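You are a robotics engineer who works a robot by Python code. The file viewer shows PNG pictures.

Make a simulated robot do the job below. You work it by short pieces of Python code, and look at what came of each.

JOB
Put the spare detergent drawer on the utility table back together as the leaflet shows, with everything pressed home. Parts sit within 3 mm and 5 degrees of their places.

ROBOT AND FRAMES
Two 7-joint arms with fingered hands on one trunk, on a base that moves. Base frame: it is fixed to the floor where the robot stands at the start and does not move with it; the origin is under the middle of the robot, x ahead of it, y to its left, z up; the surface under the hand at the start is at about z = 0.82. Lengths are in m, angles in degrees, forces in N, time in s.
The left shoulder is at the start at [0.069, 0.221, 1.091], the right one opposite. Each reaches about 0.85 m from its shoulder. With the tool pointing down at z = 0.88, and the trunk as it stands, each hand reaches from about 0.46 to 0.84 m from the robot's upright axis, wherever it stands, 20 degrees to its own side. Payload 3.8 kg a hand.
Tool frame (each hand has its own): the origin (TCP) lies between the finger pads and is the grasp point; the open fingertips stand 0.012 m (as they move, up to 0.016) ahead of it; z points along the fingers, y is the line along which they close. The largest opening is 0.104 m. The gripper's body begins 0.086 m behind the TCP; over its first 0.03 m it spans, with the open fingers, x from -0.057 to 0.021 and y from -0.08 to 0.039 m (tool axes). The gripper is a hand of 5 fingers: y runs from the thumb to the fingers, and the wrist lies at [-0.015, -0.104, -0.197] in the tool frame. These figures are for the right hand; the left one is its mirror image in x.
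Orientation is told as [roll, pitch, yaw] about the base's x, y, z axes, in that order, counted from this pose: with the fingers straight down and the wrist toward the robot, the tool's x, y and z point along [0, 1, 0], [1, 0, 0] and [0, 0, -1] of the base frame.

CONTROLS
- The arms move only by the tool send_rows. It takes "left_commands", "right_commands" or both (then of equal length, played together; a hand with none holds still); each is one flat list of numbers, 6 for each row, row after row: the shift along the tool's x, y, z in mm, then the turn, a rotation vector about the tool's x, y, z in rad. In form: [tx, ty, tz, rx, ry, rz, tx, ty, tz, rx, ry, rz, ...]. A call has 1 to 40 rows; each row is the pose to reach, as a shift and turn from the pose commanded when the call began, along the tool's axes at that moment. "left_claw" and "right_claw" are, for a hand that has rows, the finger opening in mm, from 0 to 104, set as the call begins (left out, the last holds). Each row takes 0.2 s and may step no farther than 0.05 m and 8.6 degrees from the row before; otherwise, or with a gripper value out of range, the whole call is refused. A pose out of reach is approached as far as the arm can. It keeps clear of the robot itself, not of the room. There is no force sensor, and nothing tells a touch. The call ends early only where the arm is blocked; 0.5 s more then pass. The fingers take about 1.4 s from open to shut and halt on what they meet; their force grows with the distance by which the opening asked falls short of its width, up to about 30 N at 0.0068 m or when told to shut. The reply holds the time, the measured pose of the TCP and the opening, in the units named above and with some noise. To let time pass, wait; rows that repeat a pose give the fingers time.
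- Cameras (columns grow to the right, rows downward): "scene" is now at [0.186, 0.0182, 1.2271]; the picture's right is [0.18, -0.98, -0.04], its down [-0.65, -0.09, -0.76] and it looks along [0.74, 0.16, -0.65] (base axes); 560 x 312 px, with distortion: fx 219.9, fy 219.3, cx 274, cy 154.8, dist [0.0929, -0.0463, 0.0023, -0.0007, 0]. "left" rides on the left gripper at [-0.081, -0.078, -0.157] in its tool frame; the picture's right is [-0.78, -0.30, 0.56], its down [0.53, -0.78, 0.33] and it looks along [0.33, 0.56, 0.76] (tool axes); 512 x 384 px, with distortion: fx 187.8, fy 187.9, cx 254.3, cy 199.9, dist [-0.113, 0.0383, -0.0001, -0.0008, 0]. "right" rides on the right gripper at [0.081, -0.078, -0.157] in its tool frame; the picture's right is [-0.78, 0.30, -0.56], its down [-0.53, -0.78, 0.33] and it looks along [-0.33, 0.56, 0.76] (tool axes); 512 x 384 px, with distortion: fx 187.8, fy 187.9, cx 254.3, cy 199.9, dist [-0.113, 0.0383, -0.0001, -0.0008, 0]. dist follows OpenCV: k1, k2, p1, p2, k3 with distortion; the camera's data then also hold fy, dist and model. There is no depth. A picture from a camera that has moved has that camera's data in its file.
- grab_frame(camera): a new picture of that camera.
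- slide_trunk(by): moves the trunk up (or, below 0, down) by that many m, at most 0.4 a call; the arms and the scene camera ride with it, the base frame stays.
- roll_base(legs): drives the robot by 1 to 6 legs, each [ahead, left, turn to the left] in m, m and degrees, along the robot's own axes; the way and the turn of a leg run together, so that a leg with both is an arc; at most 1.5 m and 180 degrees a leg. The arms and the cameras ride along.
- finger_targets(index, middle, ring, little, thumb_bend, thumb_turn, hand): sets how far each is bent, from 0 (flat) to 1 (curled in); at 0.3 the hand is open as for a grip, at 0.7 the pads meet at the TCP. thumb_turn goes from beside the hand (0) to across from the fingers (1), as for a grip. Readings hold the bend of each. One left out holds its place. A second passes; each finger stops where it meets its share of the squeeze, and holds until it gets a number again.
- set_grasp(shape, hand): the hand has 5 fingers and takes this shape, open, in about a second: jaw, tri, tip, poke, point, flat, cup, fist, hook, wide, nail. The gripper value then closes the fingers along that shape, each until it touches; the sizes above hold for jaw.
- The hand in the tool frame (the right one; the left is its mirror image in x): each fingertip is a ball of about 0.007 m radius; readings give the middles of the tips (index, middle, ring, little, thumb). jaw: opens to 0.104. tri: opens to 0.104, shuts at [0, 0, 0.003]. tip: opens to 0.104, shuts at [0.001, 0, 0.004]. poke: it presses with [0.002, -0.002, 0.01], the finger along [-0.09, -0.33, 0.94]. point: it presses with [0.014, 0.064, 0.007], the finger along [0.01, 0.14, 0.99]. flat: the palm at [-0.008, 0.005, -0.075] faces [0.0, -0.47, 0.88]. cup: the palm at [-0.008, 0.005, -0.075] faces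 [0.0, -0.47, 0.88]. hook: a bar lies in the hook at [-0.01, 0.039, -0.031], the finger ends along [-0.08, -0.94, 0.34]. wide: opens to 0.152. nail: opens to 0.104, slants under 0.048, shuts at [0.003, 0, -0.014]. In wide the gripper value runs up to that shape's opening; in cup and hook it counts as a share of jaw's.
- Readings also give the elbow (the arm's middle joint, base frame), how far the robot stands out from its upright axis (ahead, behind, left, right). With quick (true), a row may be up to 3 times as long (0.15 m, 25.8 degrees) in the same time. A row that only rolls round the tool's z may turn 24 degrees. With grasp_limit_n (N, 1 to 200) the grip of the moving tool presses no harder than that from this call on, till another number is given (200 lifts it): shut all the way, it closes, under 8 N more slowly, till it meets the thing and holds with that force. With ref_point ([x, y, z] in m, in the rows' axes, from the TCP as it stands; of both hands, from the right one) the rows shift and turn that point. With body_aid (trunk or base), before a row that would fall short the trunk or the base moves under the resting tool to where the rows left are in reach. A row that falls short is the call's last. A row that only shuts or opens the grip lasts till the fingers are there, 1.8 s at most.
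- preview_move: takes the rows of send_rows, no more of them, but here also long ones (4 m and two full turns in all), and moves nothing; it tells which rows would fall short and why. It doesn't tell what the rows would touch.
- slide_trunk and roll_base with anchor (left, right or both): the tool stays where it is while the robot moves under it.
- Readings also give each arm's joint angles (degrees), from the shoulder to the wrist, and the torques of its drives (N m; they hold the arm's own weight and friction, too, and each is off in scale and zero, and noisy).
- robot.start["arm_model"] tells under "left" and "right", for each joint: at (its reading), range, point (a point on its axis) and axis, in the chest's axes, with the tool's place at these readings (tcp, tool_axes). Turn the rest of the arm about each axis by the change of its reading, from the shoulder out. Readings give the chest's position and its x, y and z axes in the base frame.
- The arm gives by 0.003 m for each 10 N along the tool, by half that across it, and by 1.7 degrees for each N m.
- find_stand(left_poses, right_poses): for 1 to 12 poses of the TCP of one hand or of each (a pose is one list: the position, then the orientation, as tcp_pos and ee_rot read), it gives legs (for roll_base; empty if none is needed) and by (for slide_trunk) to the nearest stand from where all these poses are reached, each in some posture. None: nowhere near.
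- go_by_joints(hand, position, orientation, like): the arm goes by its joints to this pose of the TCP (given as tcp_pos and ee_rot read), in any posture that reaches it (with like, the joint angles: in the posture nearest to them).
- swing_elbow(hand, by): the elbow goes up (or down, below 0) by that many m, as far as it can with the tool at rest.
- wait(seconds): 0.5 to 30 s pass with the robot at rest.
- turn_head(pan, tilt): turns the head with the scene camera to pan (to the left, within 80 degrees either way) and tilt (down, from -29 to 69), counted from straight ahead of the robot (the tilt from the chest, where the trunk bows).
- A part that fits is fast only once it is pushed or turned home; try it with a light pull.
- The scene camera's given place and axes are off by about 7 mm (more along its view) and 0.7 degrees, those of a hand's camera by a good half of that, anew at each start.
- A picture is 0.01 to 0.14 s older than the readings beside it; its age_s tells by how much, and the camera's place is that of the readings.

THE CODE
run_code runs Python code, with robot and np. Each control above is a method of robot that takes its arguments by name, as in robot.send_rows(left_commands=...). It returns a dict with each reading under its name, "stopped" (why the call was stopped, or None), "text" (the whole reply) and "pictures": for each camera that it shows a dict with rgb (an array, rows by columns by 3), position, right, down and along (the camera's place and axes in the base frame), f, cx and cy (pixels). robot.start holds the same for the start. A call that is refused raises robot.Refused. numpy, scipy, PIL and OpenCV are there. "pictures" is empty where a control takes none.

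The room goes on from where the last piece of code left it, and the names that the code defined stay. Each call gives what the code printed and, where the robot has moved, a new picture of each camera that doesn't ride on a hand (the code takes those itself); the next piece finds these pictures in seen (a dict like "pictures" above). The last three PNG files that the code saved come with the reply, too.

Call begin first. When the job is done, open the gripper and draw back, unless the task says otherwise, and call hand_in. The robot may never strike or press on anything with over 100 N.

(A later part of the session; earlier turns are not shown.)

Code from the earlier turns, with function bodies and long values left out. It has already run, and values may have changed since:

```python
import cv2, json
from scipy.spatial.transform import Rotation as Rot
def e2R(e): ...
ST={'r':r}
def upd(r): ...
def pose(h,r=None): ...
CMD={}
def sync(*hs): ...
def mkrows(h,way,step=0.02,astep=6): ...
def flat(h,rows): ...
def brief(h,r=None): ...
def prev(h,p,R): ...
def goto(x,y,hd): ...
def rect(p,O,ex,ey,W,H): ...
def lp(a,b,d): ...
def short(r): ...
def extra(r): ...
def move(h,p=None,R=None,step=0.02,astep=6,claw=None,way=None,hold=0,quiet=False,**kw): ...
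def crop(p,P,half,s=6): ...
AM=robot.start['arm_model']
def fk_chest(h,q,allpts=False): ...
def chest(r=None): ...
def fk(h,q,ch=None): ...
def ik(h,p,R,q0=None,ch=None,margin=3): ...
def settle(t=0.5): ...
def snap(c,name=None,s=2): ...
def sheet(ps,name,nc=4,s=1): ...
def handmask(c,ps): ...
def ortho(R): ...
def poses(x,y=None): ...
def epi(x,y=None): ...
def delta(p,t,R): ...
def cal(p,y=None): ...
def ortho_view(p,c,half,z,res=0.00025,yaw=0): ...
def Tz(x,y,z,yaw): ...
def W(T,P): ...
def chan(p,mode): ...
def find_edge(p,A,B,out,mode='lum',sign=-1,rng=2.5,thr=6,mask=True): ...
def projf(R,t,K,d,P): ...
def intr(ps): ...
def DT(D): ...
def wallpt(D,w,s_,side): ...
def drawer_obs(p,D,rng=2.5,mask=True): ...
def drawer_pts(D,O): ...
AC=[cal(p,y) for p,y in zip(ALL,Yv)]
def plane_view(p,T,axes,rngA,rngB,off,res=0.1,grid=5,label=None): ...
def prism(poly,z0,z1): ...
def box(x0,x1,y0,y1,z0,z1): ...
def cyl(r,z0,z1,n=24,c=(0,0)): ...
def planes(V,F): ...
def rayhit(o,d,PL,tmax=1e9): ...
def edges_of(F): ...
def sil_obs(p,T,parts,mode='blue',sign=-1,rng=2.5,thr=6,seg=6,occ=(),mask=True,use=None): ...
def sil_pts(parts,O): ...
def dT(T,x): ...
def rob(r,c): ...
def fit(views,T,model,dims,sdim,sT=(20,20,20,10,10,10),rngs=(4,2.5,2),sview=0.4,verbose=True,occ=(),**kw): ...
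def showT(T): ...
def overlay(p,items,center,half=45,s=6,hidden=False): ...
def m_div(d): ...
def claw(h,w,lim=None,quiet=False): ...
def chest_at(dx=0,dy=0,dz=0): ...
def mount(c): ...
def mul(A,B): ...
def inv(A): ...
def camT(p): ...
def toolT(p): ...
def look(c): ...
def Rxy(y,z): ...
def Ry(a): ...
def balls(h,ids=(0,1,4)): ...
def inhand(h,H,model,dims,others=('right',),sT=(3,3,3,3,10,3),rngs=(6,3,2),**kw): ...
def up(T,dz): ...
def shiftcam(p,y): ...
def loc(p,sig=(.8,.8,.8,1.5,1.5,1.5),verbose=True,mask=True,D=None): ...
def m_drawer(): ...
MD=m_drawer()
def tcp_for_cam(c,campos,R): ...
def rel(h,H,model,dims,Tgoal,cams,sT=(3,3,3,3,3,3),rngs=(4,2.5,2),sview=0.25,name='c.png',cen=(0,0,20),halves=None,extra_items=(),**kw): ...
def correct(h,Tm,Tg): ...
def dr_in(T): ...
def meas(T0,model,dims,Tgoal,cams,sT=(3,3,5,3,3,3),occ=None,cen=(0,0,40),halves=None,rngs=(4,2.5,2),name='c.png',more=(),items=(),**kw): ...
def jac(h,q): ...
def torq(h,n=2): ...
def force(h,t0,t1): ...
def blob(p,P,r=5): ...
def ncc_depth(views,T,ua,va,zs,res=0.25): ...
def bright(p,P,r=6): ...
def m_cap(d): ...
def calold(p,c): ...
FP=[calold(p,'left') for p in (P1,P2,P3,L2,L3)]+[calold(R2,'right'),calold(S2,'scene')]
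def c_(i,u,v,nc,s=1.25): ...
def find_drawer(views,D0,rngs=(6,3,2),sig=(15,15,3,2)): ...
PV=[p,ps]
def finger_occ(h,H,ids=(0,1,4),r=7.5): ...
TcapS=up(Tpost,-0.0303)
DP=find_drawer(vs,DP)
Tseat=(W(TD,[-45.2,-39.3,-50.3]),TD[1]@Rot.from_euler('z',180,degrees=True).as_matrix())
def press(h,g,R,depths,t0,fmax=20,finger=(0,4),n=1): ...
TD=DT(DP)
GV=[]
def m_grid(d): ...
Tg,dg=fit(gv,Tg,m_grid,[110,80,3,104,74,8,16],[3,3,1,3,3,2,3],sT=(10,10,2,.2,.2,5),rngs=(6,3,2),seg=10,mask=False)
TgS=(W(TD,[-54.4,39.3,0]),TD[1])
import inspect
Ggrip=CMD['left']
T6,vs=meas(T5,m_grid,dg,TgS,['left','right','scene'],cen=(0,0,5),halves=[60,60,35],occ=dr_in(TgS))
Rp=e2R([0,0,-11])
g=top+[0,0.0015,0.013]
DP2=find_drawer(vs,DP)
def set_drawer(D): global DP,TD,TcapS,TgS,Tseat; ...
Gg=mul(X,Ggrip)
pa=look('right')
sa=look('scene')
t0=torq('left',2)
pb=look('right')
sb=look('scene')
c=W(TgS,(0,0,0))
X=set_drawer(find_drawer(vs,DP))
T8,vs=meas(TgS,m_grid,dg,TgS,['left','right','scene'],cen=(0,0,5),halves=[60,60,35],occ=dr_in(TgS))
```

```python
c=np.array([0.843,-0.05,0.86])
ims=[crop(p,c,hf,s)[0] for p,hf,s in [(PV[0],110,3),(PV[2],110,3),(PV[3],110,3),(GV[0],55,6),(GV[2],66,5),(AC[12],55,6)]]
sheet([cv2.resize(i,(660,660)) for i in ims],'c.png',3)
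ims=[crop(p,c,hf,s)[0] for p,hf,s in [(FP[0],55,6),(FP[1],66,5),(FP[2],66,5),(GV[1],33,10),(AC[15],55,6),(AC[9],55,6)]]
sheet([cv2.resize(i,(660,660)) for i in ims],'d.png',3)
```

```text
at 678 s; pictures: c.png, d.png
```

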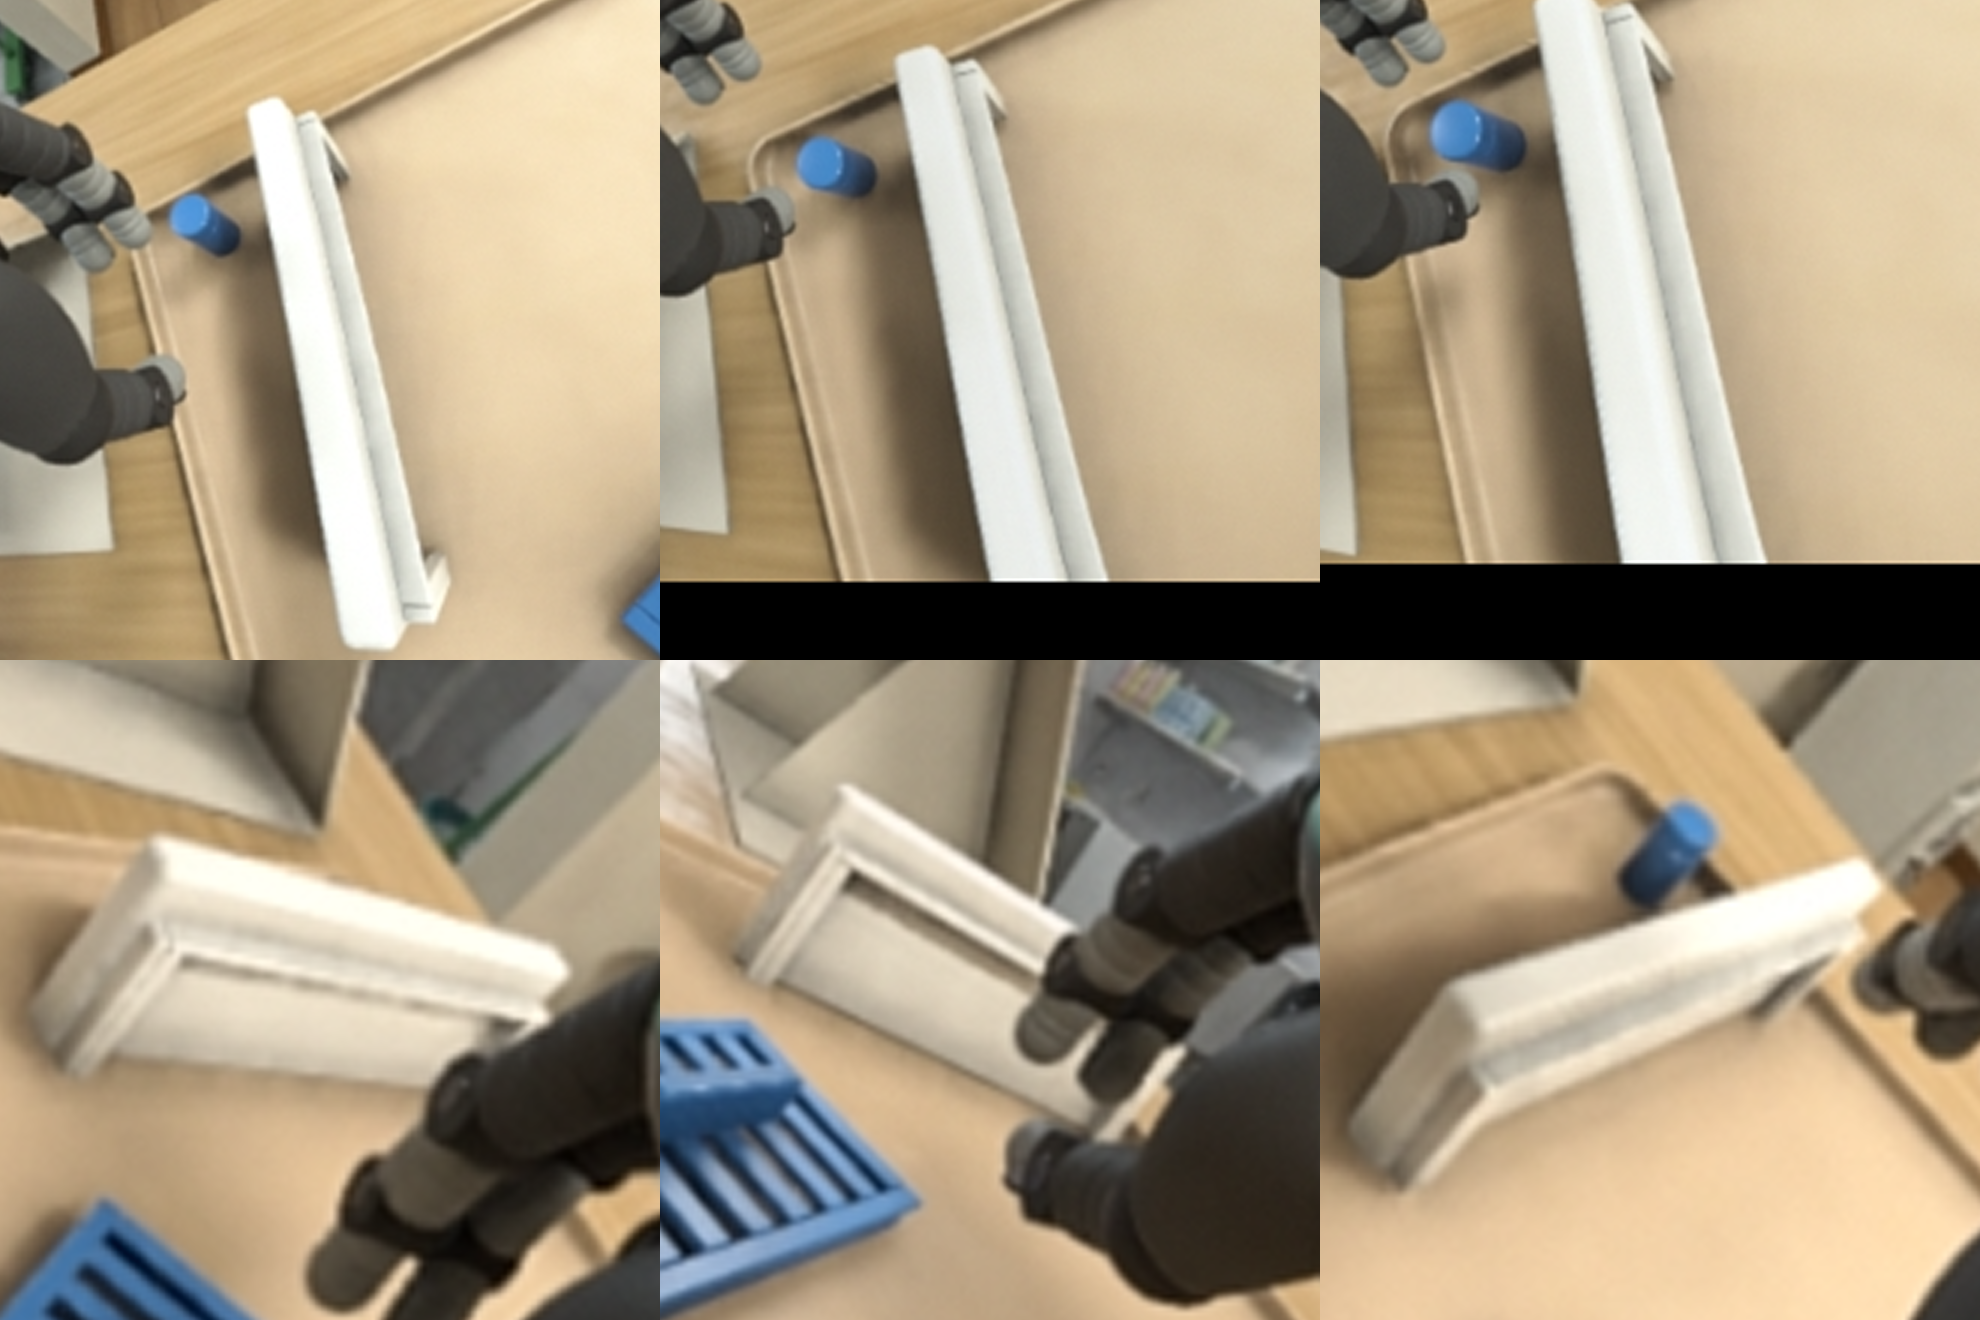

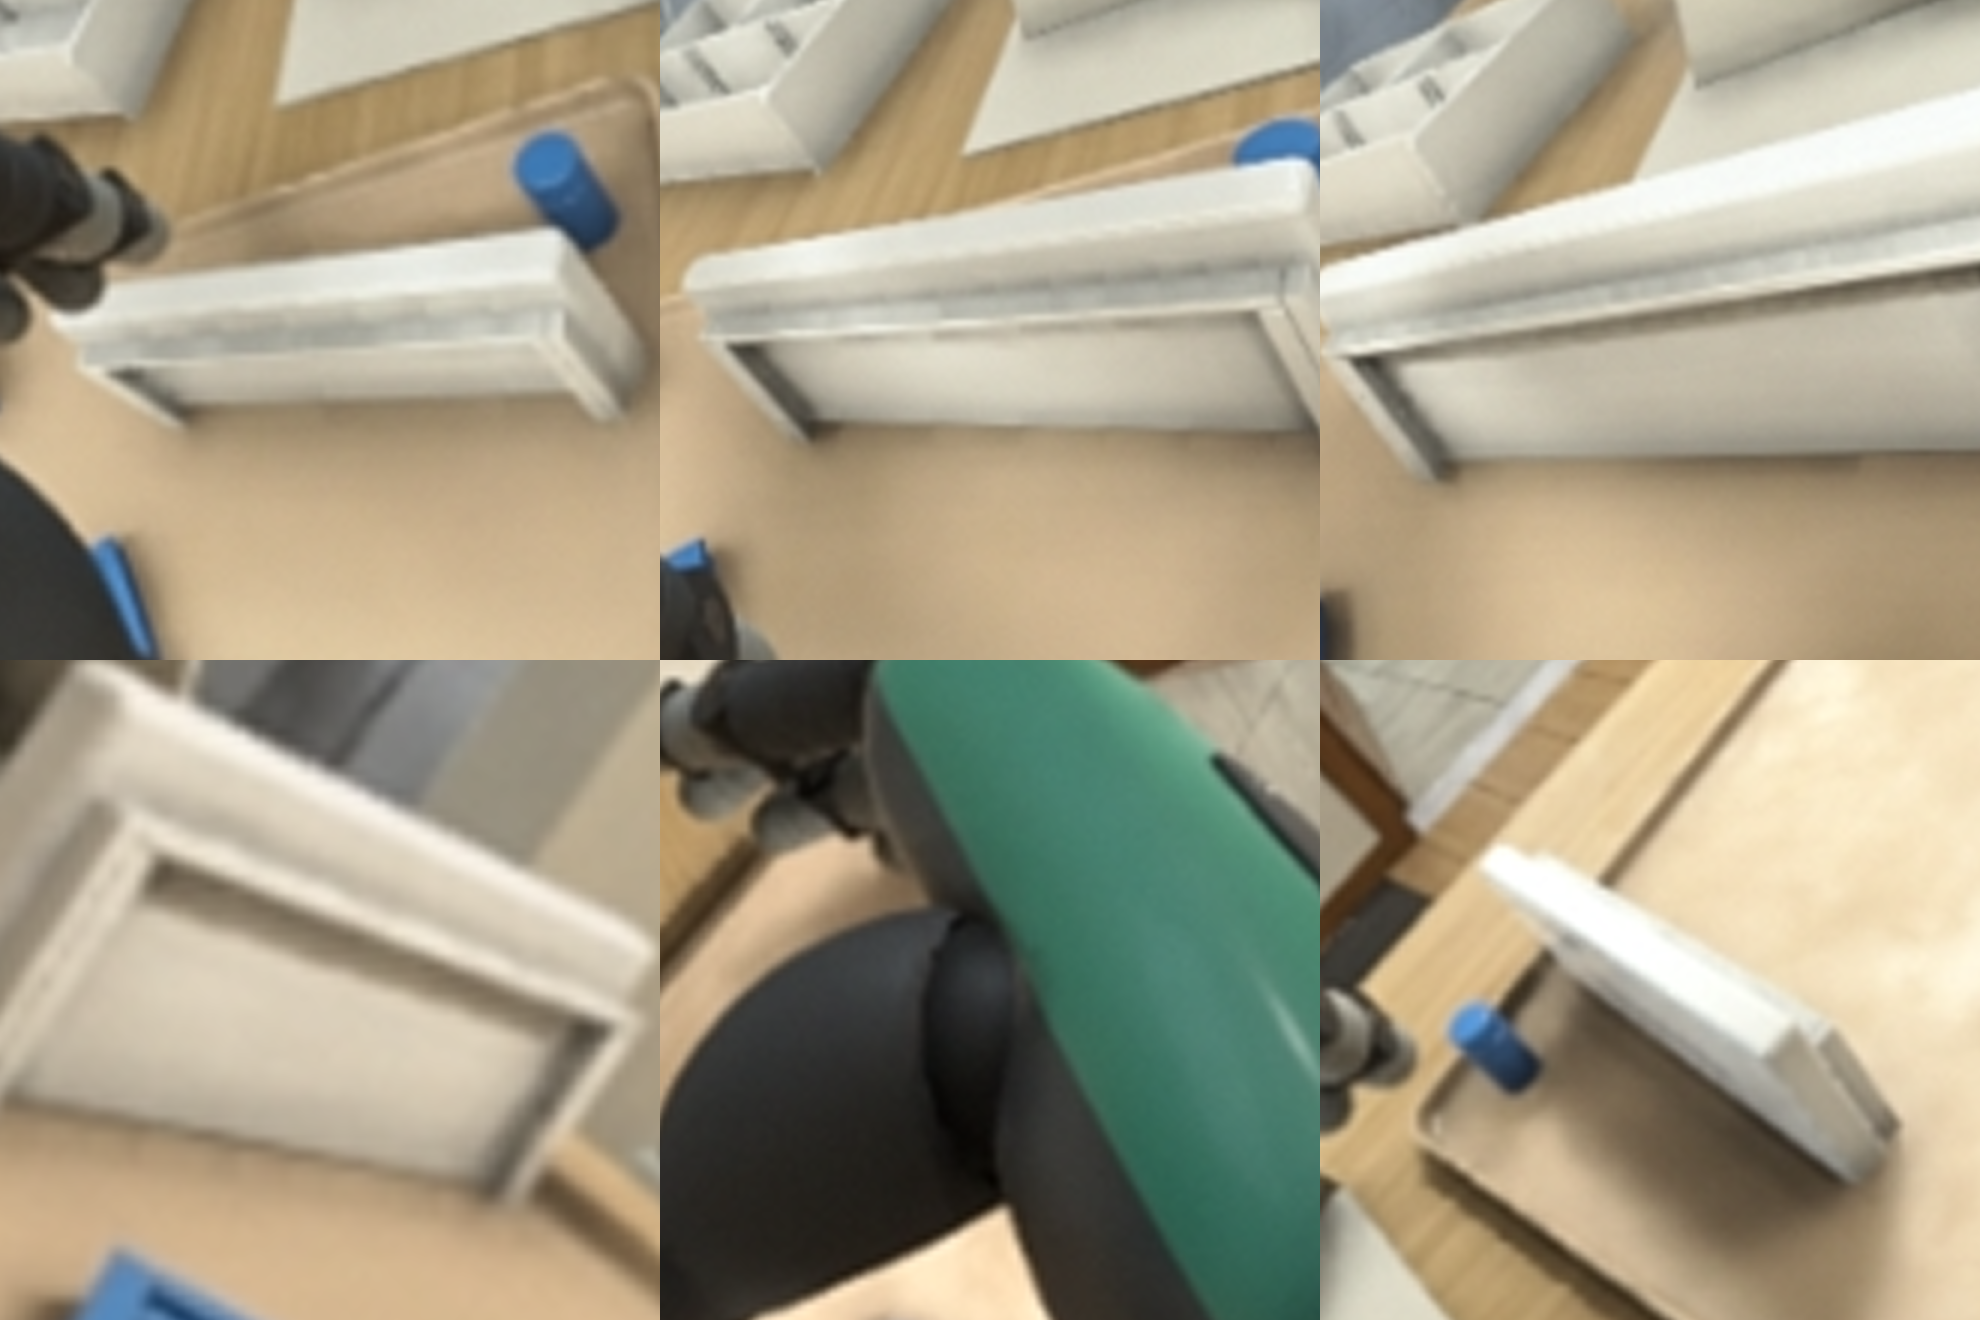

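```python
print(DP); print([ (np.round(V.min(0),1).tolist(),np.round(V.max(0),1).tolist()) for V,F in MD])
print({k:v for k,v in ST['r'].items() if k not in('text','pictures')})
```

```text
[ 580.6267  210.6818  874.9079  -11.217    78.5851  -78.5851   -0.0225 -108.8131  108.6131   -0.1607    2.1633    0.3596]
[([-110.0, 77.4, -54.0], [110.0, 80.0, 0.0]), ([-110.0, -80.0, -54.0], [110.0, -77.4, 0.0]), ([-108.0, -1.2, -52.0], [108.0, 1.2, 0.0]), ([-110.0, -78.0, -54.0], [-107.5, 78.0, 0.0]), ([107.2, -84.0, -54.0], [110.0, 84.0, 0.0]), ([-1.2, 0.0, -52.0], [1.2, 78.0, 0.0]), ([-50.2, -77.4, -52.0], [-47.4, -72.5, 0.0]), ([-50.2, -6.2, -52.0], [-47.4, -1.2, 0.0]), ([-43.0, -77.4, -52.0], [-40.2, -72.5, 0.0]), ([-43.0, -6.2, -52.0], [-40.2, -1.2, 0.0]), ([40.0, -77.4, -52.0], [42.8, -72.5, 0.0]), ([40.0, -6.2, -52.0], [42.8, -1.2, 0.0]), ([47.2, -77.4, -52.0], [50.0, -72.5, 0.0]), ([47.2, -6.2, -52.0], [50.0, -1.2, 0.0])]
{'stopped': None, 't': 677.9, 'left_tcp_pos': [0.5355, 0.256, 0.94], 'left_ee_rot': [0.3, -3.4, -101.4], 'left_opening': 0.0229, 'left_shape': 'tri', 'left_bend': [0.6, 0.61, 0.95, 0.96, 0.61, 1.0], 'left_fingertips': [[-0.0091, 0.0193, 0.0041], [0.0086, 0.0193, 0.004], [0.0247, -0.0069, -0.0564], [0.0361, -0.0087, -0.0623], [-0.0001, -0.0199, 0.0031]], 'left_joint angles': [93.5, 72.5, -74.4, 97.2, 127.9, -87.9, -75.4], 'left_joint torques': [10.75, 0.59, 8.02, 0.25, 0.65, 0.06, 0.05], 'left_elbow': [0.2622, 0.4718, 1.0885], 'right_tcp_pos': [0.5906, 0.1458, 0.9323], 'right_ee_rot': [-0.2, -42.0, 79.3], 'right_opening': 0.0102, 'right_shape': 'tri', 'right_bend': [0.66, 0.67, 0.95, 0.96, 0.66, 1.0], 'right_fingertips': [[0.0095, 0.0118, 0.0037], [-0.0099, 0.012, 0.0041], [-0.0249, -0.0071, -0.0556], [-0.0362, -0.0085, -0.0619], [0.0003, -0.0128, 0.0026]],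 'right_joint angles': [67.2, 24.2, -62.7, 96.4, 96.6, -29.9, -36.9], 'right_joint torques': [12.95, -0.75, 7.94, 3.05, 0.53, 1.05, 0.21], 'right_elbow': [0.3867, -0.3333, 0.9472], "left joints allow a turn about the tool's z of": [110.0, -240.0], 'trunk travel left (down, up)': [-0.18, 0.276], 'robot x, y, heading': [0.083, -0.0189, 0.1], 'stands out': [0.562, 0.362, 0.557, 0.39], 'chest position': [0.1112, -0.0175, 1.1037], 'chest axes': [[0.9794, 0.0032, -0.202], [-0.0033, 1.0, -0.0001], [0.202, 0.0008, 0.9794]], 'head pan, tilt': [35.0, 44.9]}
at 678 s; pictures: none, as the robot has not moved
```

```python
from scipy.spatial import ConvexHull
def _cb(x0,x1,y0,y1,z0,z1,c):
    V=[]
    for sx,x in ((1,x0),(-1,x1)):
        for sy,y in ((1,y0),(-1,y1)):
            for sz,z in ((1,z0),(-1,z1)):
                V+=[(x,y+sy*c,z+sz*c),(x+sx*c,y,z+sz*c),(x+sx*c,y+sy*c,z)]
    return np.array(V,float)
def hullF(V):
    h=ConvexHull(V); E=np.unique(np.round(h.equations,5),axis=0); F=[]
    for e in E:
        idx=np.where(abs(V@e[:3]+e[3])<1e-2)[0]; c=V[idx].mean(0); a=V[idx[0]]-c; b=np.cross(e[:3],a)
        F.append([int(i) for i in idx[np.argsort(np.arctan2((V[idx]-c)@b,(V[idx]-c)@a))]])
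    return F
CBF=hullF(_cb(0,10,0,10,0,10,1))
def cbox(*a): return _cb(*a),CBF
# dims: L,T,H,chamfer,rail outer half,rail depth,rail top,rail bottom
def m_pan(d):
    L,T,H,c,ro,rd,rt,rb=d
    return [cbox(0,T,-L/2,L/2,0,H,c),box(-rd,0,ro-3,ro,rb,rt),box(-rd,0,-ro,-ro+3,rb,rt),box(-rd,0,-ro+3,ro-3,rt-3,rt),
            box(-rd,-rd+2.5,ro-7,ro-3,rb,rt-3),box(-rd,-rd+2.5,-ro+3,-ro+7,rb,rt-3)]
dp0=[190,16,70,1.8,88,9,58,0]
Tp0=Tz(0.8435,-0.058,0.825,88.8)
VS=[PV[0],PV[2],PV[3],GV[0],GV[2],GV[3],AC[12],AC[11],AC[9]]
Tp,dp=fit(VS,Tp0,m_pan,dp0,[5,3,4,.5,3,3,3,.3],sT=(5,5,1,.3,.3,3),rngs=(6,4,2.5,2),mode='b',sign=-1,seg=10,sview=0.7)
print(showT(Tp))
c=W(Tp,(0,0,40))
ims=[overlay(p,[(Tp,m_pan(dp),(255,0,0))],c,hf,s) for p,hf,s in [(PV[0],110,3),(PV[2],110,3),(AC[9],55,6),(GV[0],55,6),(GV[2],66,5),(AC[12],55,6)]]
sheet([cv2.resize(i,(660,660)) for i in ims],'c.png',3)
```

```text
n [57, 38, 36, 30, 31, 19, 44, 50, 45] med 0.09 d [-0.75  4.23  1.54  0.04 -0.03 -0.18] sd [0.33 0.36 0.44 0.1  0.11 0.04] dims [189.02  15.54  72.38   1.84  90.26   9.28  57.68   0.2 ]
(array([839.3, -58.7, 826.5]), array([ 0.04, -0.03, 88.62]))
at 678 s; pictures: c.png
```

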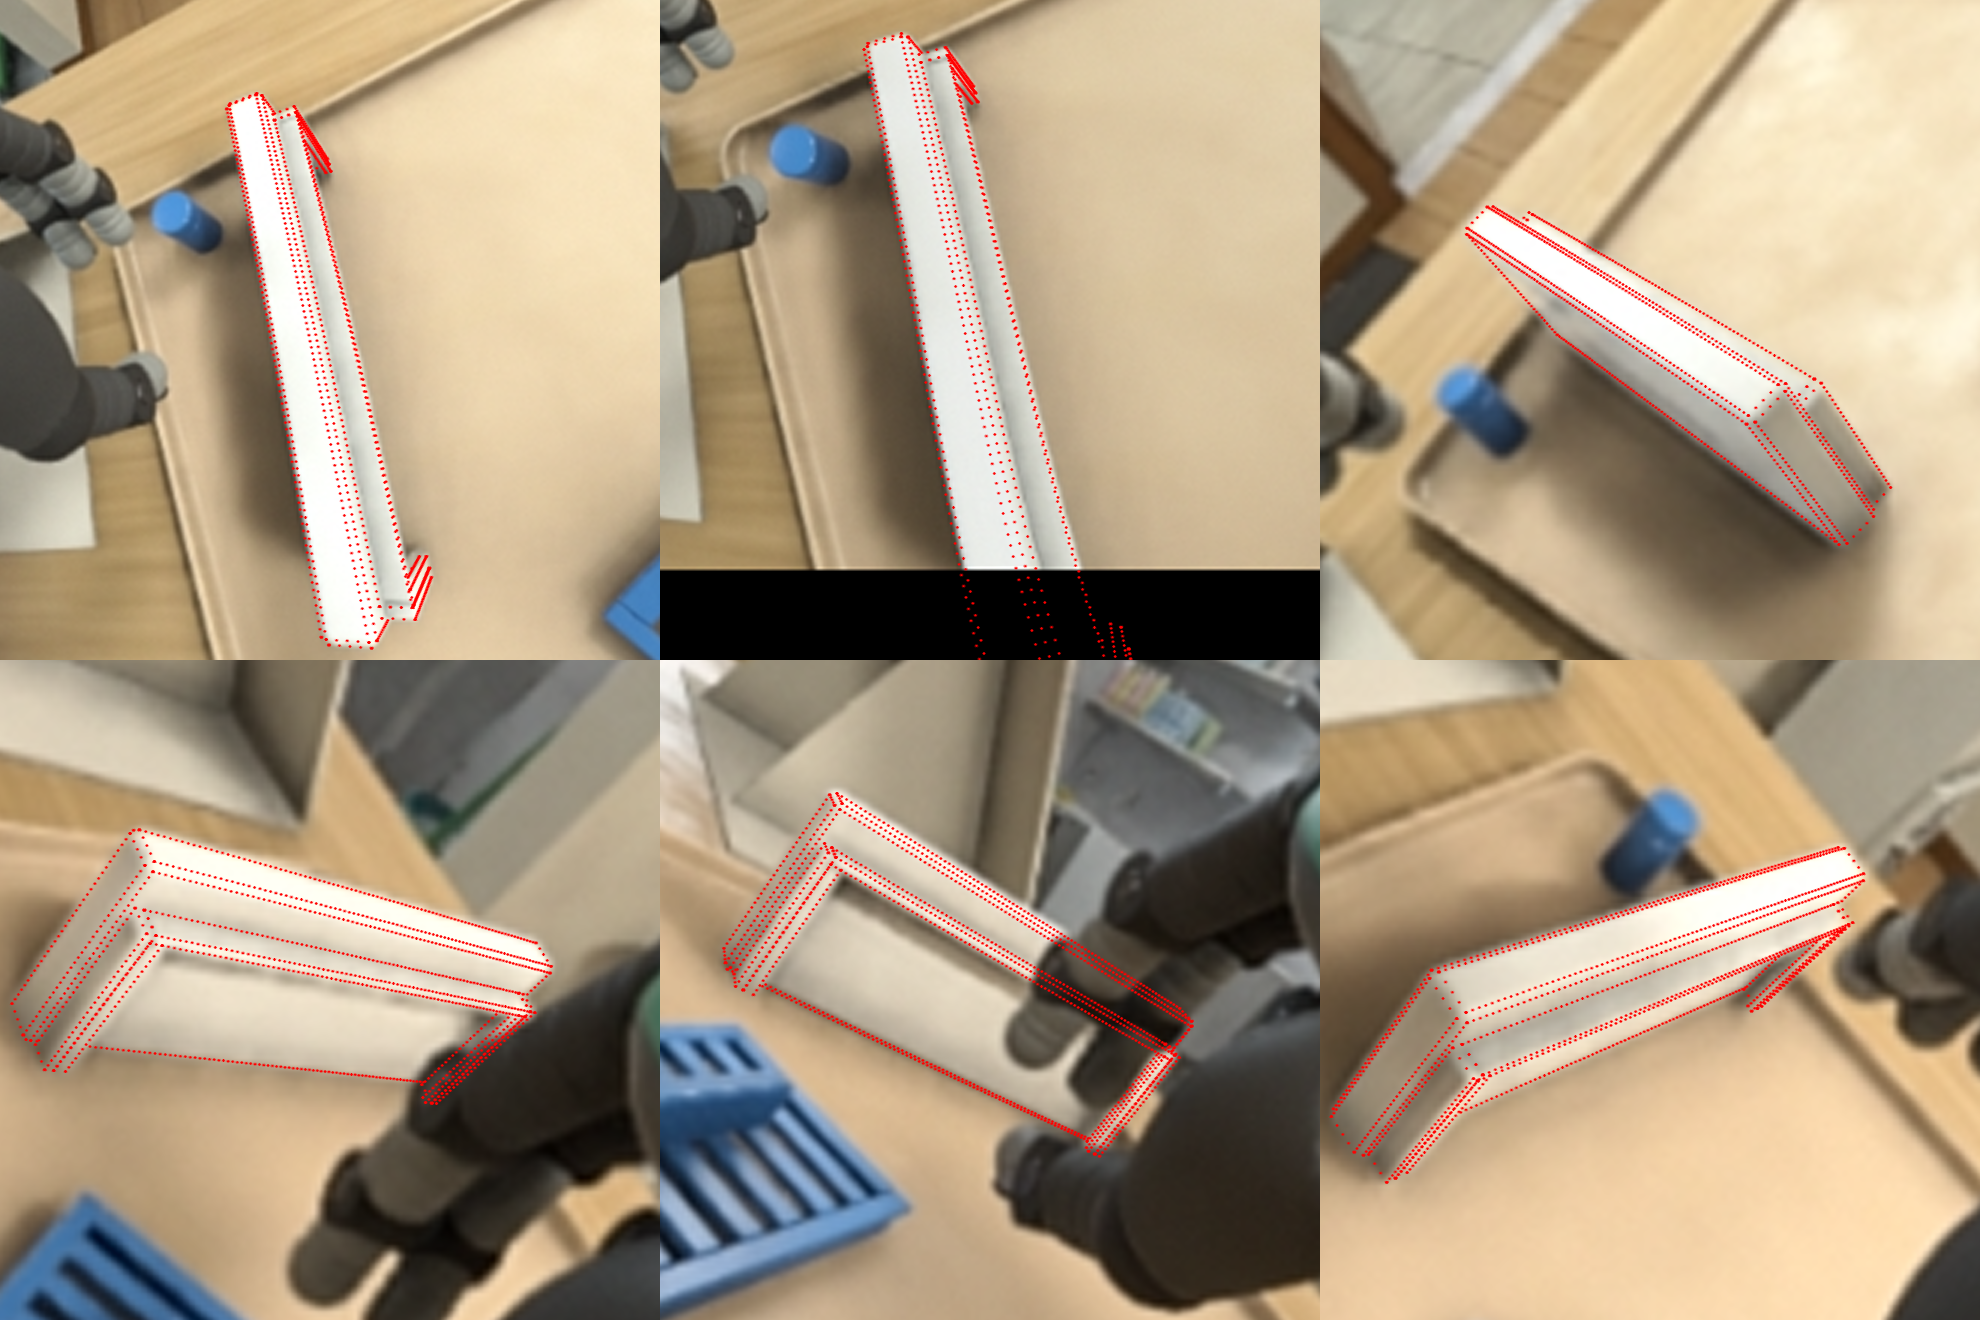

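```python
print(AM['right']['range'])
gp=W(Tp,(7.7,0,69)); print(gp)
print(robot.find_stand(right_poses=[[*map(float,gp),0,0,88.6],[*map(float,gp+[0,0,0.06]),0,0,88.6]]).get('text'))
Tins=mul(TD,(np.array([0.1105,0,-0.0545]),np.eye(3)))
gi=W(Tins,(7.7,0,69)); print(gi)
print(robot.find_stand(right_poses=[[*map(float,gi),0,0,-11.2],[*map(float,gi+[0,0,0.08]),0,0,-11.2]]).get('text'))
```

```text
[[-66.0, 170.0], [-23.0, 147.0], [-147.0, 147.0], [2.0, 144.0], [-164.0, 164.0], [-115.0, 115.0], [-172.0, 172.0]]
[ 0.8395 -0.051   0.8955]
legs: [[0.075, 0.0, 0.0], [0.0, 0.0, 15.0]]
by: -0.1
[0.6966 0.1877 0.8894]
legs: [[0.075, 0.15, 0.0]]
by: 0.0
at 678 s; pictures: scene
```

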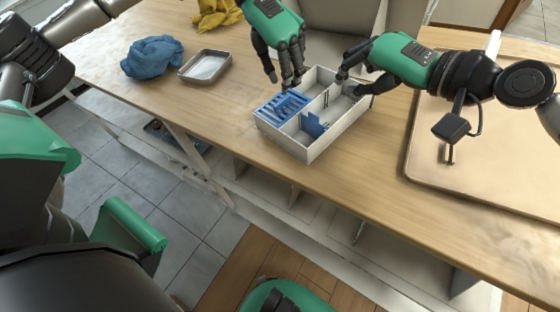

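```python
print(prev('right',np.array([0.60,-0.10,1.08]),[0,-15,80]))
print(prev('left',np.array([0.52,0.30,1.08]),[0,-15,-30]))
move('left',np.array([0.535,0.257,1.0]))
move('right',np.array([0.59,0.12,1.0]))
move('right',np.array([0.60,-0.10,1.08]),[0,-15,80])
move('left',np.array([0.52,0.30,1.08]),[0,-15,-30])
CH={}
CH[0]=(np.array(ST['r']['chest position'])-[*ST['r']['robot x, y, heading'][:2],0],np.array(ST['r']['chest axes']).T)
for k in (1,2):
    r=upd(robot.slide_trunk(by=-0.05)); sync()
    CH[k]=(np.array(r['chest position'])-[*r['robot x, y, heading'][:2],0],np.array(r['chest axes']).T)
    print(r['stopped'],CH[k][0],r['chest axes'][0],r['left_tcp_pos'],r['right_tcp_pos'],r['right_elbow'],r['left_elbow'],r['trunk travel left (down, up)'])
print(chest())
```

```text
every row is in reach
right fingertips at the last pose, as now bent (base frame): [[0.593, -0.087, 1.078], [0.611, -0.09, 1.078], [0.621, -0.126, 1.132], [0.631, -0.13, 1.137], [0.598, -0.112, 1.073]]
every row is in reach
left fingertips at the last pose, as now bent (base frame): [[0.532, 0.281, 1.08], [0.541, 0.297, 1.08], [0.513, 0.331, 1.131], [0.516, 0.342, 1.136], [0.503, 0.308, 1.071]]
{"left joints allow a turn about the tool's z of": [100.0, -240.0]}
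left t 679.0 pos [0.5347, 0.256, 0.9979] rot [0.3, -3.4, -101.5] open 0.0229 stop None | cmd err [-0.3 -1.  -2.1]
{"right joints allow a turn about the tool's z of": [0.0, -150.0]}
right t 680.2 pos [0.5892, 0.1196, 0.9995] rot [-0.1, -41.9, 79.2] open 0.0102 stop None | cmd err [-0.8 -0.4 -0.5]
{"right joints allow a turn about the tool's z of": [220.0, -100.0]}
right t 683.1 pos [0.5997, -0.1005, 1.0781] rot [-0.1, -15.0, 79.9] open 0.0102 stop None | cmd err [-0.3 -0.5 -1.9]
{"left joints allow a turn about the tool's z of": [170.0, -90.0]}
left t 685.9 pos [0.519, 0.2988, 1.0792] rot [0.1, -15.0, -29.9] open 0.0229 stop None | cmd err [-1.  -1.2 -0.8]
None [0.0487 0.0003 1.0496] [0.9619, 0.0031, -0.2735] [0.5182, 0.2982, 1.0306] [0.5989, -0.0994, 1.0322] [0.4088, -0.3989, 0.9621] [0.0961, 0.4823, 1.0886] [-0.13, 0.326]
the arm was blocked; the commanded pose is now the measured one [0.0724 0.     0.994 ] [0.9348, 0.0031, -0.3552] [0.5214, 0.2975, 0.9766] [0.6019, -0.1009, 0.9788] [0.4336, -0.3865, 0.8831] [0.0943, 0.4702, 1.0405] [-0.081, 0.375]
(array([ 0.1554, -0.019 ,  0.994 ]), array([[ 0.9348, -0.0034,  0.3551],
       [ 0.0031,  1.    ,  0.0014],
       [-0.3552, -0.0002,  0.9348]]))
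at 689 s; pictures: scene
```

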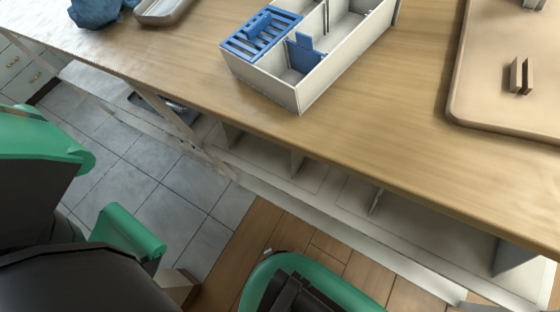

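```python
print(ST['r']['text'])
r=upd(robot.slide_trunk(by=0.05)); sync()
print(r['stopped'],r['right_elbow'],r['right_joint torques'],r['chest position'])
r=upd(robot.swing_elbow(hand='right',by=0.15)); sync()
print(r['stopped'],r['right_elbow'],r['right_joint angles'],r['right_joint torques'],r['right_tcp_pos'])
upd(robot.turn_head(pan=-5,tilt=30))
```

```text
t: 688.5
left_tcp_pos: [0.5214, 0.2975, 0.9766]
left_ee_rot: [0.1, -14.7, -29.9]
left_opening: 0.0229
left_shape: tri
left_bend: [0.6, 0.61, 0.95, 0.96, 0.61, 1.0]
left_fingertips: [[-0.0091, 0.0193, 0.0041], [0.0086, 0.0193, 0.004], [0.0247, -0.0069, -0.0564], [0.0361, -0.0087, -0.0623], [-0.0001, -0.0199, 0.0031]]
left_joint angles: [89.7, 116.1, -41.6, 129.7, 124.9, -54.6, -10.4]
left_joint torques: [3.06, 3.63, 6.64, -3.26, 0.13, 0.77, 0.03]
left_elbow: [0.0943, 0.4702, 1.0405]
right_tcp_pos: [0.6019, -0.1009, 0.9788]
right_ee_rot: [0.2, -15.0, 80.1]
right_opening: 0.0102
right_shape: tri
right_bend: [0.66, 0.67, 0.95, 0.96, 0.66, 1.0]
right_fingertips: [[0.0095, 0.0118, 0.0037], [-0.0099, 0.012, 0.0041], [-0.0249, -0.0071, -0.0556], [-0.0362, -0.0085, -0.0619], [0.0003, -0.0128, 0.0026]]
right_joint angles: [82.8, 31.9, -21.8, 103.8, 95.2, -95.8, -19.3]
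right_joint torques: [12.84, 1.79, 5.37, 0.38, 0.51, 1.08, 0.1]
right_elbow: [0.4336, -0.3865, 0.8831]
trunk travel left (down, up): [-0.081, 0.375]
robot x, y, heading: [0.083, -0.019, 0.1]
stands out: [0.582, 0.362, 0.565, 0.442]
chest position: [0.1554, -0.019, 0.994]
chest axes: [[0.9348, 0.0031, -0.3552], [-0.0034, 1.0, -0.0002], [0.3551, 0.0014, 0.9348]]
head pan, tilt: [35.0, 44.9]
stopped: the arm was blocked; the commanded pose is now the measured one
None [0.4129, -0.3738, 0.9402] [13.09, 1.27, 5.38, 2.13, 0.66, 0.97, 0.2] [0.1327, -0.0172, 1.0497]
None [0.3598, -0.4622, 1.0911] [121.1, 54.9, -83.6, 99.3, 131.0, -63.3, -36.0] [11.38, -0.61, 8.48, -1.65, 0.55, 0.91, 0.2] [0.6027, -0.1003, 1.027]
at 693 s; pictures: scene
```

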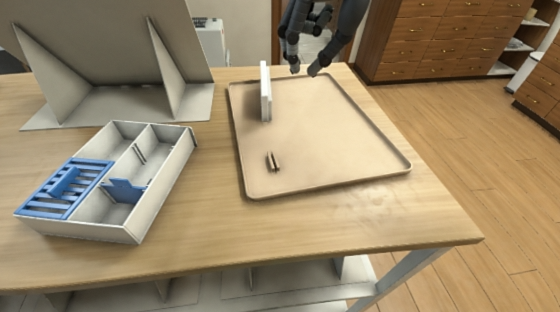

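```python
def chB(k,x,y,hd):
    Rz=Rot.from_euler('z',hd,degrees=True).as_matrix(); c,C=CH[k]
    return np.array([x,y,0])+Rz@c,Rz@C
q0=ST['r']['right_joint angles']
for k in (0,1,2):
  for x,y,hd in [(0.147,0.0,0),(0.147,0.05,0),(0.147,0.1,0),(0.165,0.05,0),(0.13,0.0,10),(0.13,0.05,10),(0.147,0.05,10),(0.12,0.0,20)]:
    out=[]
    for dz in (0,0.06):
        ch=chB(k,x,y,hd); q,e=ik('right',gp+[0,0,dz],[0,0,88.6],q0,ch); pts=fk('right',q,ch)[2]
        out.append((round(e,1),np.round(q).astype(int).tolist(),np.round(pts[3],2).tolist()))
    print(k,x,y,hd,out[0],out[1][:2])
```

```text
0 0.147 0.0 0 (np.float64(14.7), [101, 0, -88, 11, 124, -81, -80], [0.51, -0.19, 1.09]) (np.float64(16.7), [106, 0, -84, 11, 121, -85, -77])
0 0.147 0.05 0 (np.float64(12.2), [101, 5, -87, 11, 124, -84, -84], [0.51, -0.16, 1.09]) (np.float64(14.2), [106, 5, -85, 11, 122, -88, -81])
0 0.147 0.1 0 (np.float64(12.8), [101, 9, -86, 11, 123, -87, -87], [0.51, -0.14, 1.1]) (np.float64(14.9), [106, 9, -85, 11, 122, -91, -84])
0 0.165 0.05 0 (np.float64(0.0), [101, 10, -90, 22, 126, -82, -80], [0.52, -0.19, 1.09]) (np.float64(0.1), [107, 7, -89, 15, 126, -88, -79])
0 0.13 0.0 10 (np.float64(0.0), [101, 18, -90, 23, 126, -80, -77], [0.53, -0.21, 1.09]) (np.float64(0.1), [107, 14, -90, 17, 126, -86, -76])
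0 0.13 0.05 10 (np.float64(0.0), [101, 24, -90, 26, 126, -82, -79], [0.53, -0.2, 1.09]) (np.float64(0.0), [107, 22, -90, 22, 126, -87, -77])
0 0.147 0.05 10 (np.float64(0.0), [102, 32, -91, 42, 126, -77, -73], [0.53, -0.24, 1.1]) (np.float64(0.0), [107, 31, -91, 40, 126, -82, -71])
0 0.12 0.0 20 (np.float64(0.0), [102, 42, -92, 46, 126, -74, -69], [0.54, -0.26, 1.1]) (np.float64(0.0), [108, 41, -92, 44, 125, -80, -67])
1 0.147 0.0 0 (np.float64(0.2), [111, 1, -89, 13, 126, -86, -76], [0.53, -0.19, 1.06]) (np.float64(6.6), [116, 0, -87, 11, 124, -90, -74])
1 0.147 0.05 0 (np.float64(0.0), [111, 11, -89, 22, 126, -86, -76], [0.53, -0.19, 1.06]) (np.float64(4.1), [116, 5, -87, 11, 125, -93, -77])
1 0.147 0.1 0 (np.float64(0.0), [111, 14, -89, 21, 126, -89, -81], [0.52, -0.16, 1.06]) (np.float64(4.7), [116, 9, -88, 11, 125, -96, -81])
1 0.165 0.05 0 (np.float64(0.0), [111, 20, -90, 41, 126, -81, -69], [0.54, -0.24, 1.06]) (np.float64(0.0), [116, 17, -89, 34, 127, -87, -68])
1 0.13 0.0 10 (np.float64(0.0), [111, 27, -90, 41, 125, -79, -67], [0.54, -0.26, 1.06]) (np.float64(0.0), [117, 24, -90, 34, 126, -86, -66])
1 0.13 0.05 10 (np.float64(0.0), [111, 33, -90, 42, 126, -82, -70], [0.53, -0.24, 1.06]) (np.float64(0.0), [117, 29, -89, 36, 126, -88, -69])
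1 0.147 0.05 10 (np.float64(0.0), [111, 38, -90, 52, 125, -79, -66], [0.54, -0.26, 1.06]) (np.float64(0.0), [117, 36, -90, 48, 126, -85, -64])
1 0.12 0.0 20 (np.float64(0.0), [112, 47, -91, 55, 124, -77, -63], [0.55, -0.28, 1.06]) (np.float64(0.0), [118, 45, -90, 51, 124, -83, -61])
2 0.147 0.0 0 (np.float64(0.0), [121, 13, -88, 35, 126, -84, -64], [0.54, -0.26, 1.03]) (np.float64(0.1), [127, 2, -87, 15, 127, -94, -69])
2 0.147 0.05 0 (np.float64(0.0), [121, 19, -88, 38, 126, -86, -67], [0.54, -0.24, 1.03]) (np.float64(0.0), [126, 11, -87, 23, 127, -95, -69])
2 0.147 0.1 0 (np.float64(0.0), [121, 23, -88, 38, 126, -89, -71], [0.53, -0.21, 1.03]) (np.float64(0.0), [126, 15, -88, 22, 127, -98, -73])
2 0.165 0.05 0 (np.float64(0.0), [121, 25, -88, 50, 126, -83, -62], [0.55, -0.27, 1.03]) (np.float64(0.0), [126, 20, -87, 41, 127, -90, -62])
2 0.13 0.0 10 (np.float64(0.0), [121, 32, -89, 50, 125, -82, -60], [0.55, -0.28, 1.03]) (np.float64(0.0), [127, 27, -88, 41, 125, -89, -60])
2 0.13 0.05 10 (np.float64(0.0), [121, 38, -89, 51, 125, -85, -63], [0.55, -0.26, 1.03]) (np.float64(0.0), [127, 33, -88, 42, 125, -92, -63])
2 0.147 0.05 10 (np.float64(0.0), [122, 42, -88, 59, 124, -83, -60], [0.55, -0.28, 1.03]) (np.float64(0.0), [127, 38, -88, 52, 125, -90, -59])
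2 0.12 0.0 20 (np.float64(0.0), [122, 51, -89, 61, 123, -82, -57], [0.56, -0.29, 1.02]) (np.float64(0.0), [128, 47, -88, 54, 123, -88, -55])
at 693 s; pictures: none, as the robot has not moved
```

```python
goto(0.16,0.05,0)
print(ST['r']['right_elbow'],ST['r']['chest position'],ST['r']['right_tcp_pos'],ST['r']['left_tcp_pos'])
claw('right',44,lim=8)
Rg=e2R([0,0,88.6])
print(prev('right',gp+[0,0,0.06],Rg))
upd(robot.turn_head(pan=-5,tilt=25))
```

```text
None [0.1573, 0.052, 0.3] 694.9
[0.4334, -0.3914, 1.0873] [0.2104, 0.0496, 1.0485] [0.6793, -0.0327, 1.0286] [0.5982, 0.367, 1.0263]
tri 44 0.0442 [0.53, 0.53, 0.95, 0.96, 0.54, 1.0] [[9.8, 29.6, 4.1], [-8.6, 29.3, 4.1], [-24.9, -7.1, -55.6], [-36.2, -8.5, -61.9], [-0.1, -29.4, 2.8]]
every row is in reach
right fingertips at the last pose, as now bent (base frame): [[0.831, -0.022, 0.95], [0.849, -0.022, 0.95], [0.865, -0.058, 1.01], [0.875, -0.06, 1.016], [0.839, -0.081, 0.951]]
at 697 s; pictures: scene
```

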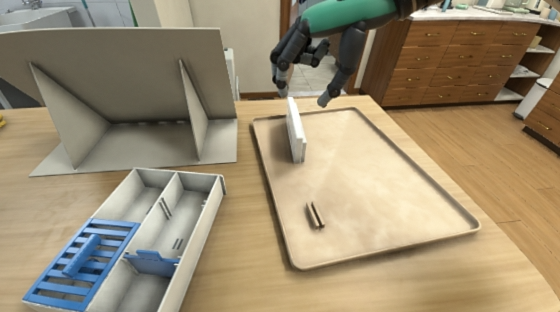

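```python
move('right',gp+[0,0,0.06],Rg)
print(ST['r']['right_elbow'],ST['r']['right_joint angles'])
for e in ([0,-30,-30],[0,-40,-20],[0,-30,-45],[20,-30,-30]):
    R=e2R(e); pL=tcp_for_cam('left',[0.58,0.04,1.04],R); al=R@mount('left')[1][:,2] if mount('left')[1].shape==(3,3) else None
    d=np.array([0.84,-0.05,0.87])-[0.58,0.04,1.04]; d/=np.linalg.norm(d)
    print(e,pL,R@np.array([0.33,0.56,0.76]),np.degrees(np.arccos(d@R@np.array([0.33,0.56,0.76]))),ik('left',pL,R)[1])
```

```text
{"right joints allow a turn about the tool's z of": [170.0, 0.0]}
right t 699.8 pos [0.8376, -0.0501, 0.9529] rot [-0.1, 0.0, 88.7] open 0.0442 stop None | cmd err [-1.9  0.9 -2.6]
[0.5307, -0.2169, 1.0886] [114.8, 15.2, -85.7, 31.1, 123.9, -88.4, -69.3]
[0, -30, -30] [0.7421 0.0371 0.944 ] [ 0.9141 -0.1467 -0.3782] 12.97898835293007 67.26272518994836
[0, -40, -20] [0.7538 0.0603 0.9701] [ 0.975  -0.0037 -0.2222] 25.619272179489357 0.006192075438180325
[0, -30, -45] [ 0.7358 -0.0047  0.944 ] [ 0.845  -0.3783 -0.3782] 10.47486575412611 0.004915138500261336
[20, -30, -30] [0.7504 0.0877 0.9753] [ 0.9654  0.1009 -0.2407] 29.006881345993694 0.005336190536565154
at 700 s; pictures: scene
```

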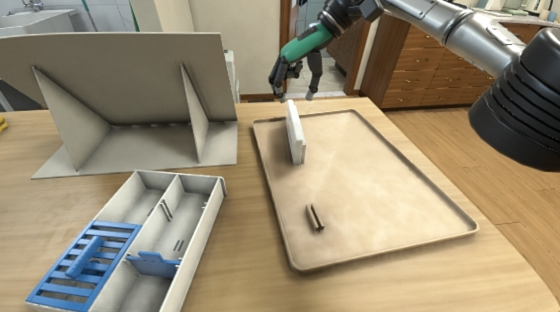

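```python
pL=np.array([0.65,0.10,0.97]); RL=e2R([0,-20,-25])
print(prev('left',pL,RL))
move('left',pL,RL); print(ST['r']['left_elbow'])
vs=[look(c) for c in ['right','left','scene']]
VP0=vs
Tp1,_=fit(vs,Tp,m_pan,dp,[.01]*8,sT=(4,4,3,.5,.5,2),rngs=(5,3,2),mode='b',sign=-1,seg=10,sview=0.7)
print(showT(Tp1))
c=W(Tp1,(0,0,50))
ims=[overlay(p,[(Tp1,m_pan(dp),(255,0,0))],c,hf,s) for p,hf,s in zip(vs,[110,55,40],[3,6,8])]
sheet([cv2.resize(i,(660,660)) for i in ims],'c.png',3)
```

```text
every row is in reach
left fingertips at the last pose, as now bent (base frame): [[0.664, 0.084, 0.974], [0.671, 0.1, 0.974], [0.637, 0.134, 1.021], [0.638, 0.145, 1.026], [0.634, 0.107, 0.961]]
{"left joints allow a turn about the tool's z of": [220.0, -110.0]}
left t 703.0 pos [0.6505, 0.1, 0.9696] rot [-0.1, -19.9, -24.9] open 0.0229 stop None | cmd err [ 0.5  0.  -0.4]
[0.4488, 0.4642, 0.9624]
n [36, 43, 44] med 0.11 d [ 0.57  0.02  0.68  0.19 -0.01 -0.04] sd [0.43 0.65 0.62 0.17 0.15 0.09] dims [189.02  15.54  72.38   1.84  90.26   9.28  57.68   0.2 ]
(array([839.2, -58.1, 827.2]), array([ 0.23, -0.03, 88.58]))
at 703 s; pictures: scene, c.png
```

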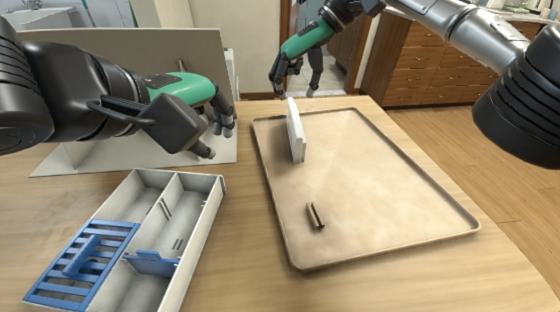

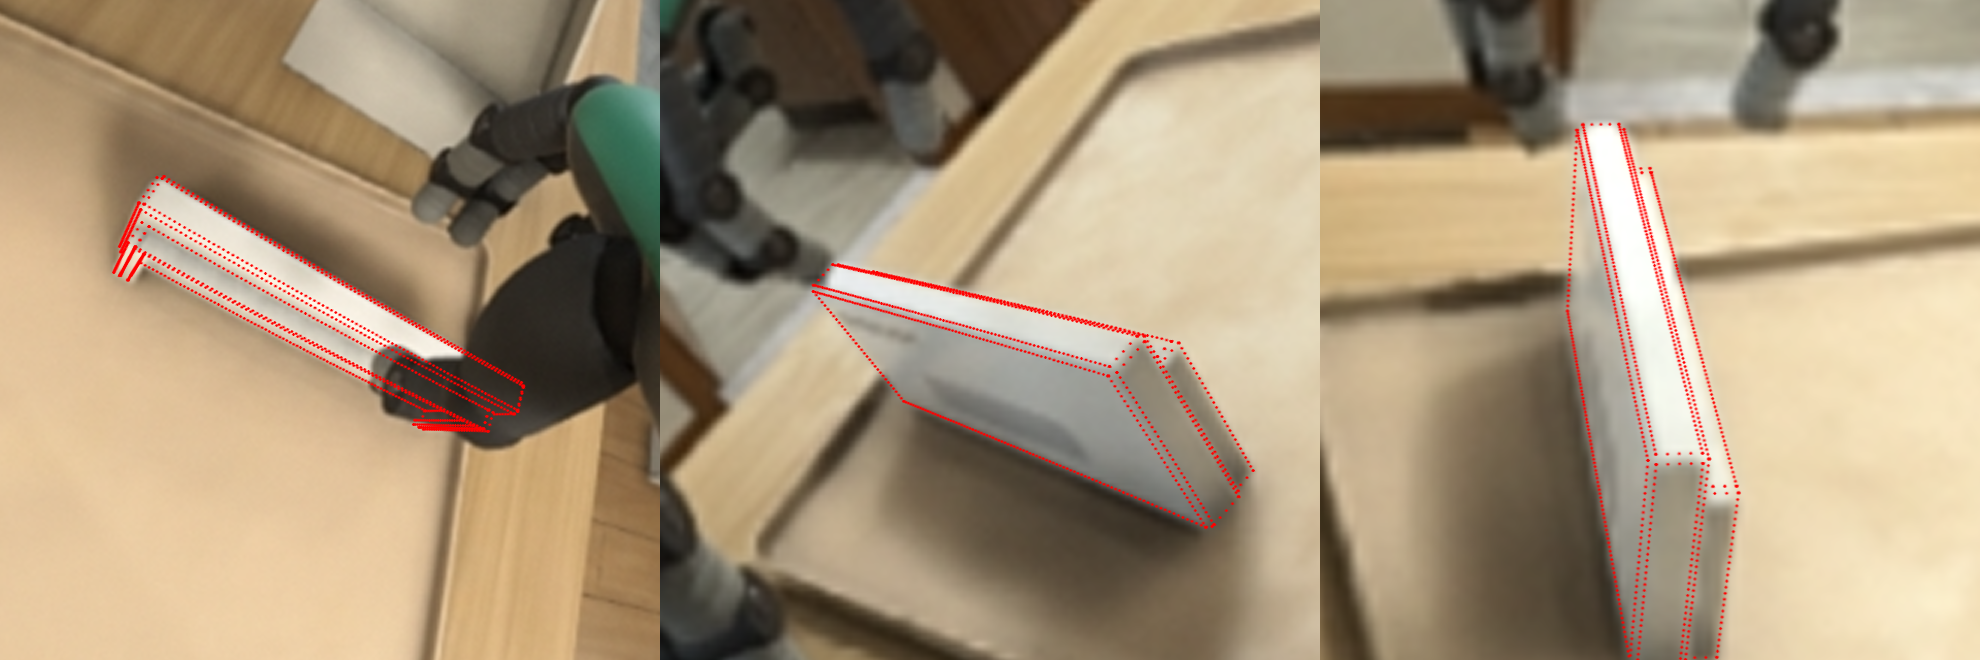

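```python
r=upd(robot.swing_elbow(hand='left',by=0.06)); sync('left'); print(r['left_elbow'])
gp=W(Tp1,(7.7,0,69.8)); print(gp)
claw('right',36)
move('right',gp+[0,0,0.015],Rg,step=0.01)
err=pose('right')[0]-CMD['right'][0]
move('right',gp+[-err[0]*0.7,-err[1]*0.7,0.002],Rg,step=0.004); settle()
brief('right')
vs=[look(c) for c in ['right','left','scene']]
Tp2,_=fit(vs,Tp1,m_pan,dp,[.01]*8,sT=(4,4,3,.5,.5,2),rngs=(3,2),mode='b',sign=-1,seg=10,sview=0.7)
print(showT(Tp2)); print('tool in panel',showT(mul(inv(Tp2),pose('right'))))
c=W(Tp2,(7,0,65))
ims=[overlay(p,[(Tp2,m_pan(dp),(255,0,0))],c,hf,s) for p,hf,s in zip(vs,[55,33,22],[6,10,15])]
sheet([cv2.resize(i,(660,660)) for i in ims],'c.png',3)
```

```text
[0.4364, 0.4952, 1.0302]
[ 0.8397 -0.0504  0.897 ]
tri 36 0.0369 [0.56, 0.56, 0.95, 0.96, 0.55, 1.0] [[8.4, 24.7, 4.1], [-9.2, 25.7, 2.8], [-24.6, -6.9, -54.2], [-35.4, -7.6, -61.6], [0.2, -26.1, 3.7]]
{"right joints allow a turn about the tool's z of": [170.0, 0.0]}
right t 707.3 pos [0.8396, -0.0503, 0.9097] rot [-0.2, 0.1, 88.6] open 0.0369 stop None | cmd err [-0.1  0.1 -2.3]
{"right joints allow a turn about the tool's z of": [180.0, 0.0]}
right t 708.3 pos [0.8397, -0.0487, 0.8972] rot [-0.1, 0.0, 88.7] open 0.0369 stop None | cmd err [-0.1  1.8 -1.8]
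right t 708.8 pos [0.8397, -0.0487, 0.8973] rot [-0.2, 0.0, 88.7] open 0.0369 stop None | cmd err [-0.1  1.8 -1.7]
n [33, 47, 37] med 0.12 d [-0.01  0.42  0.43  0.23 -0.35  0.14] sd [0.44 0.62 0.62 0.16 0.16 0.09] dims [189.02  15.54  72.38   1.84  90.26   9.28  57.68   0.2 ]
(array([838.8, -58.1, 827.6]), array([ 0.46, -0.39, 88.72]))
tool in panel (array([ 9.9, -0.1, 69.6]), array([-179.61,    0.66,   89.98]))
at 709 s; pictures: scene, c.png
```

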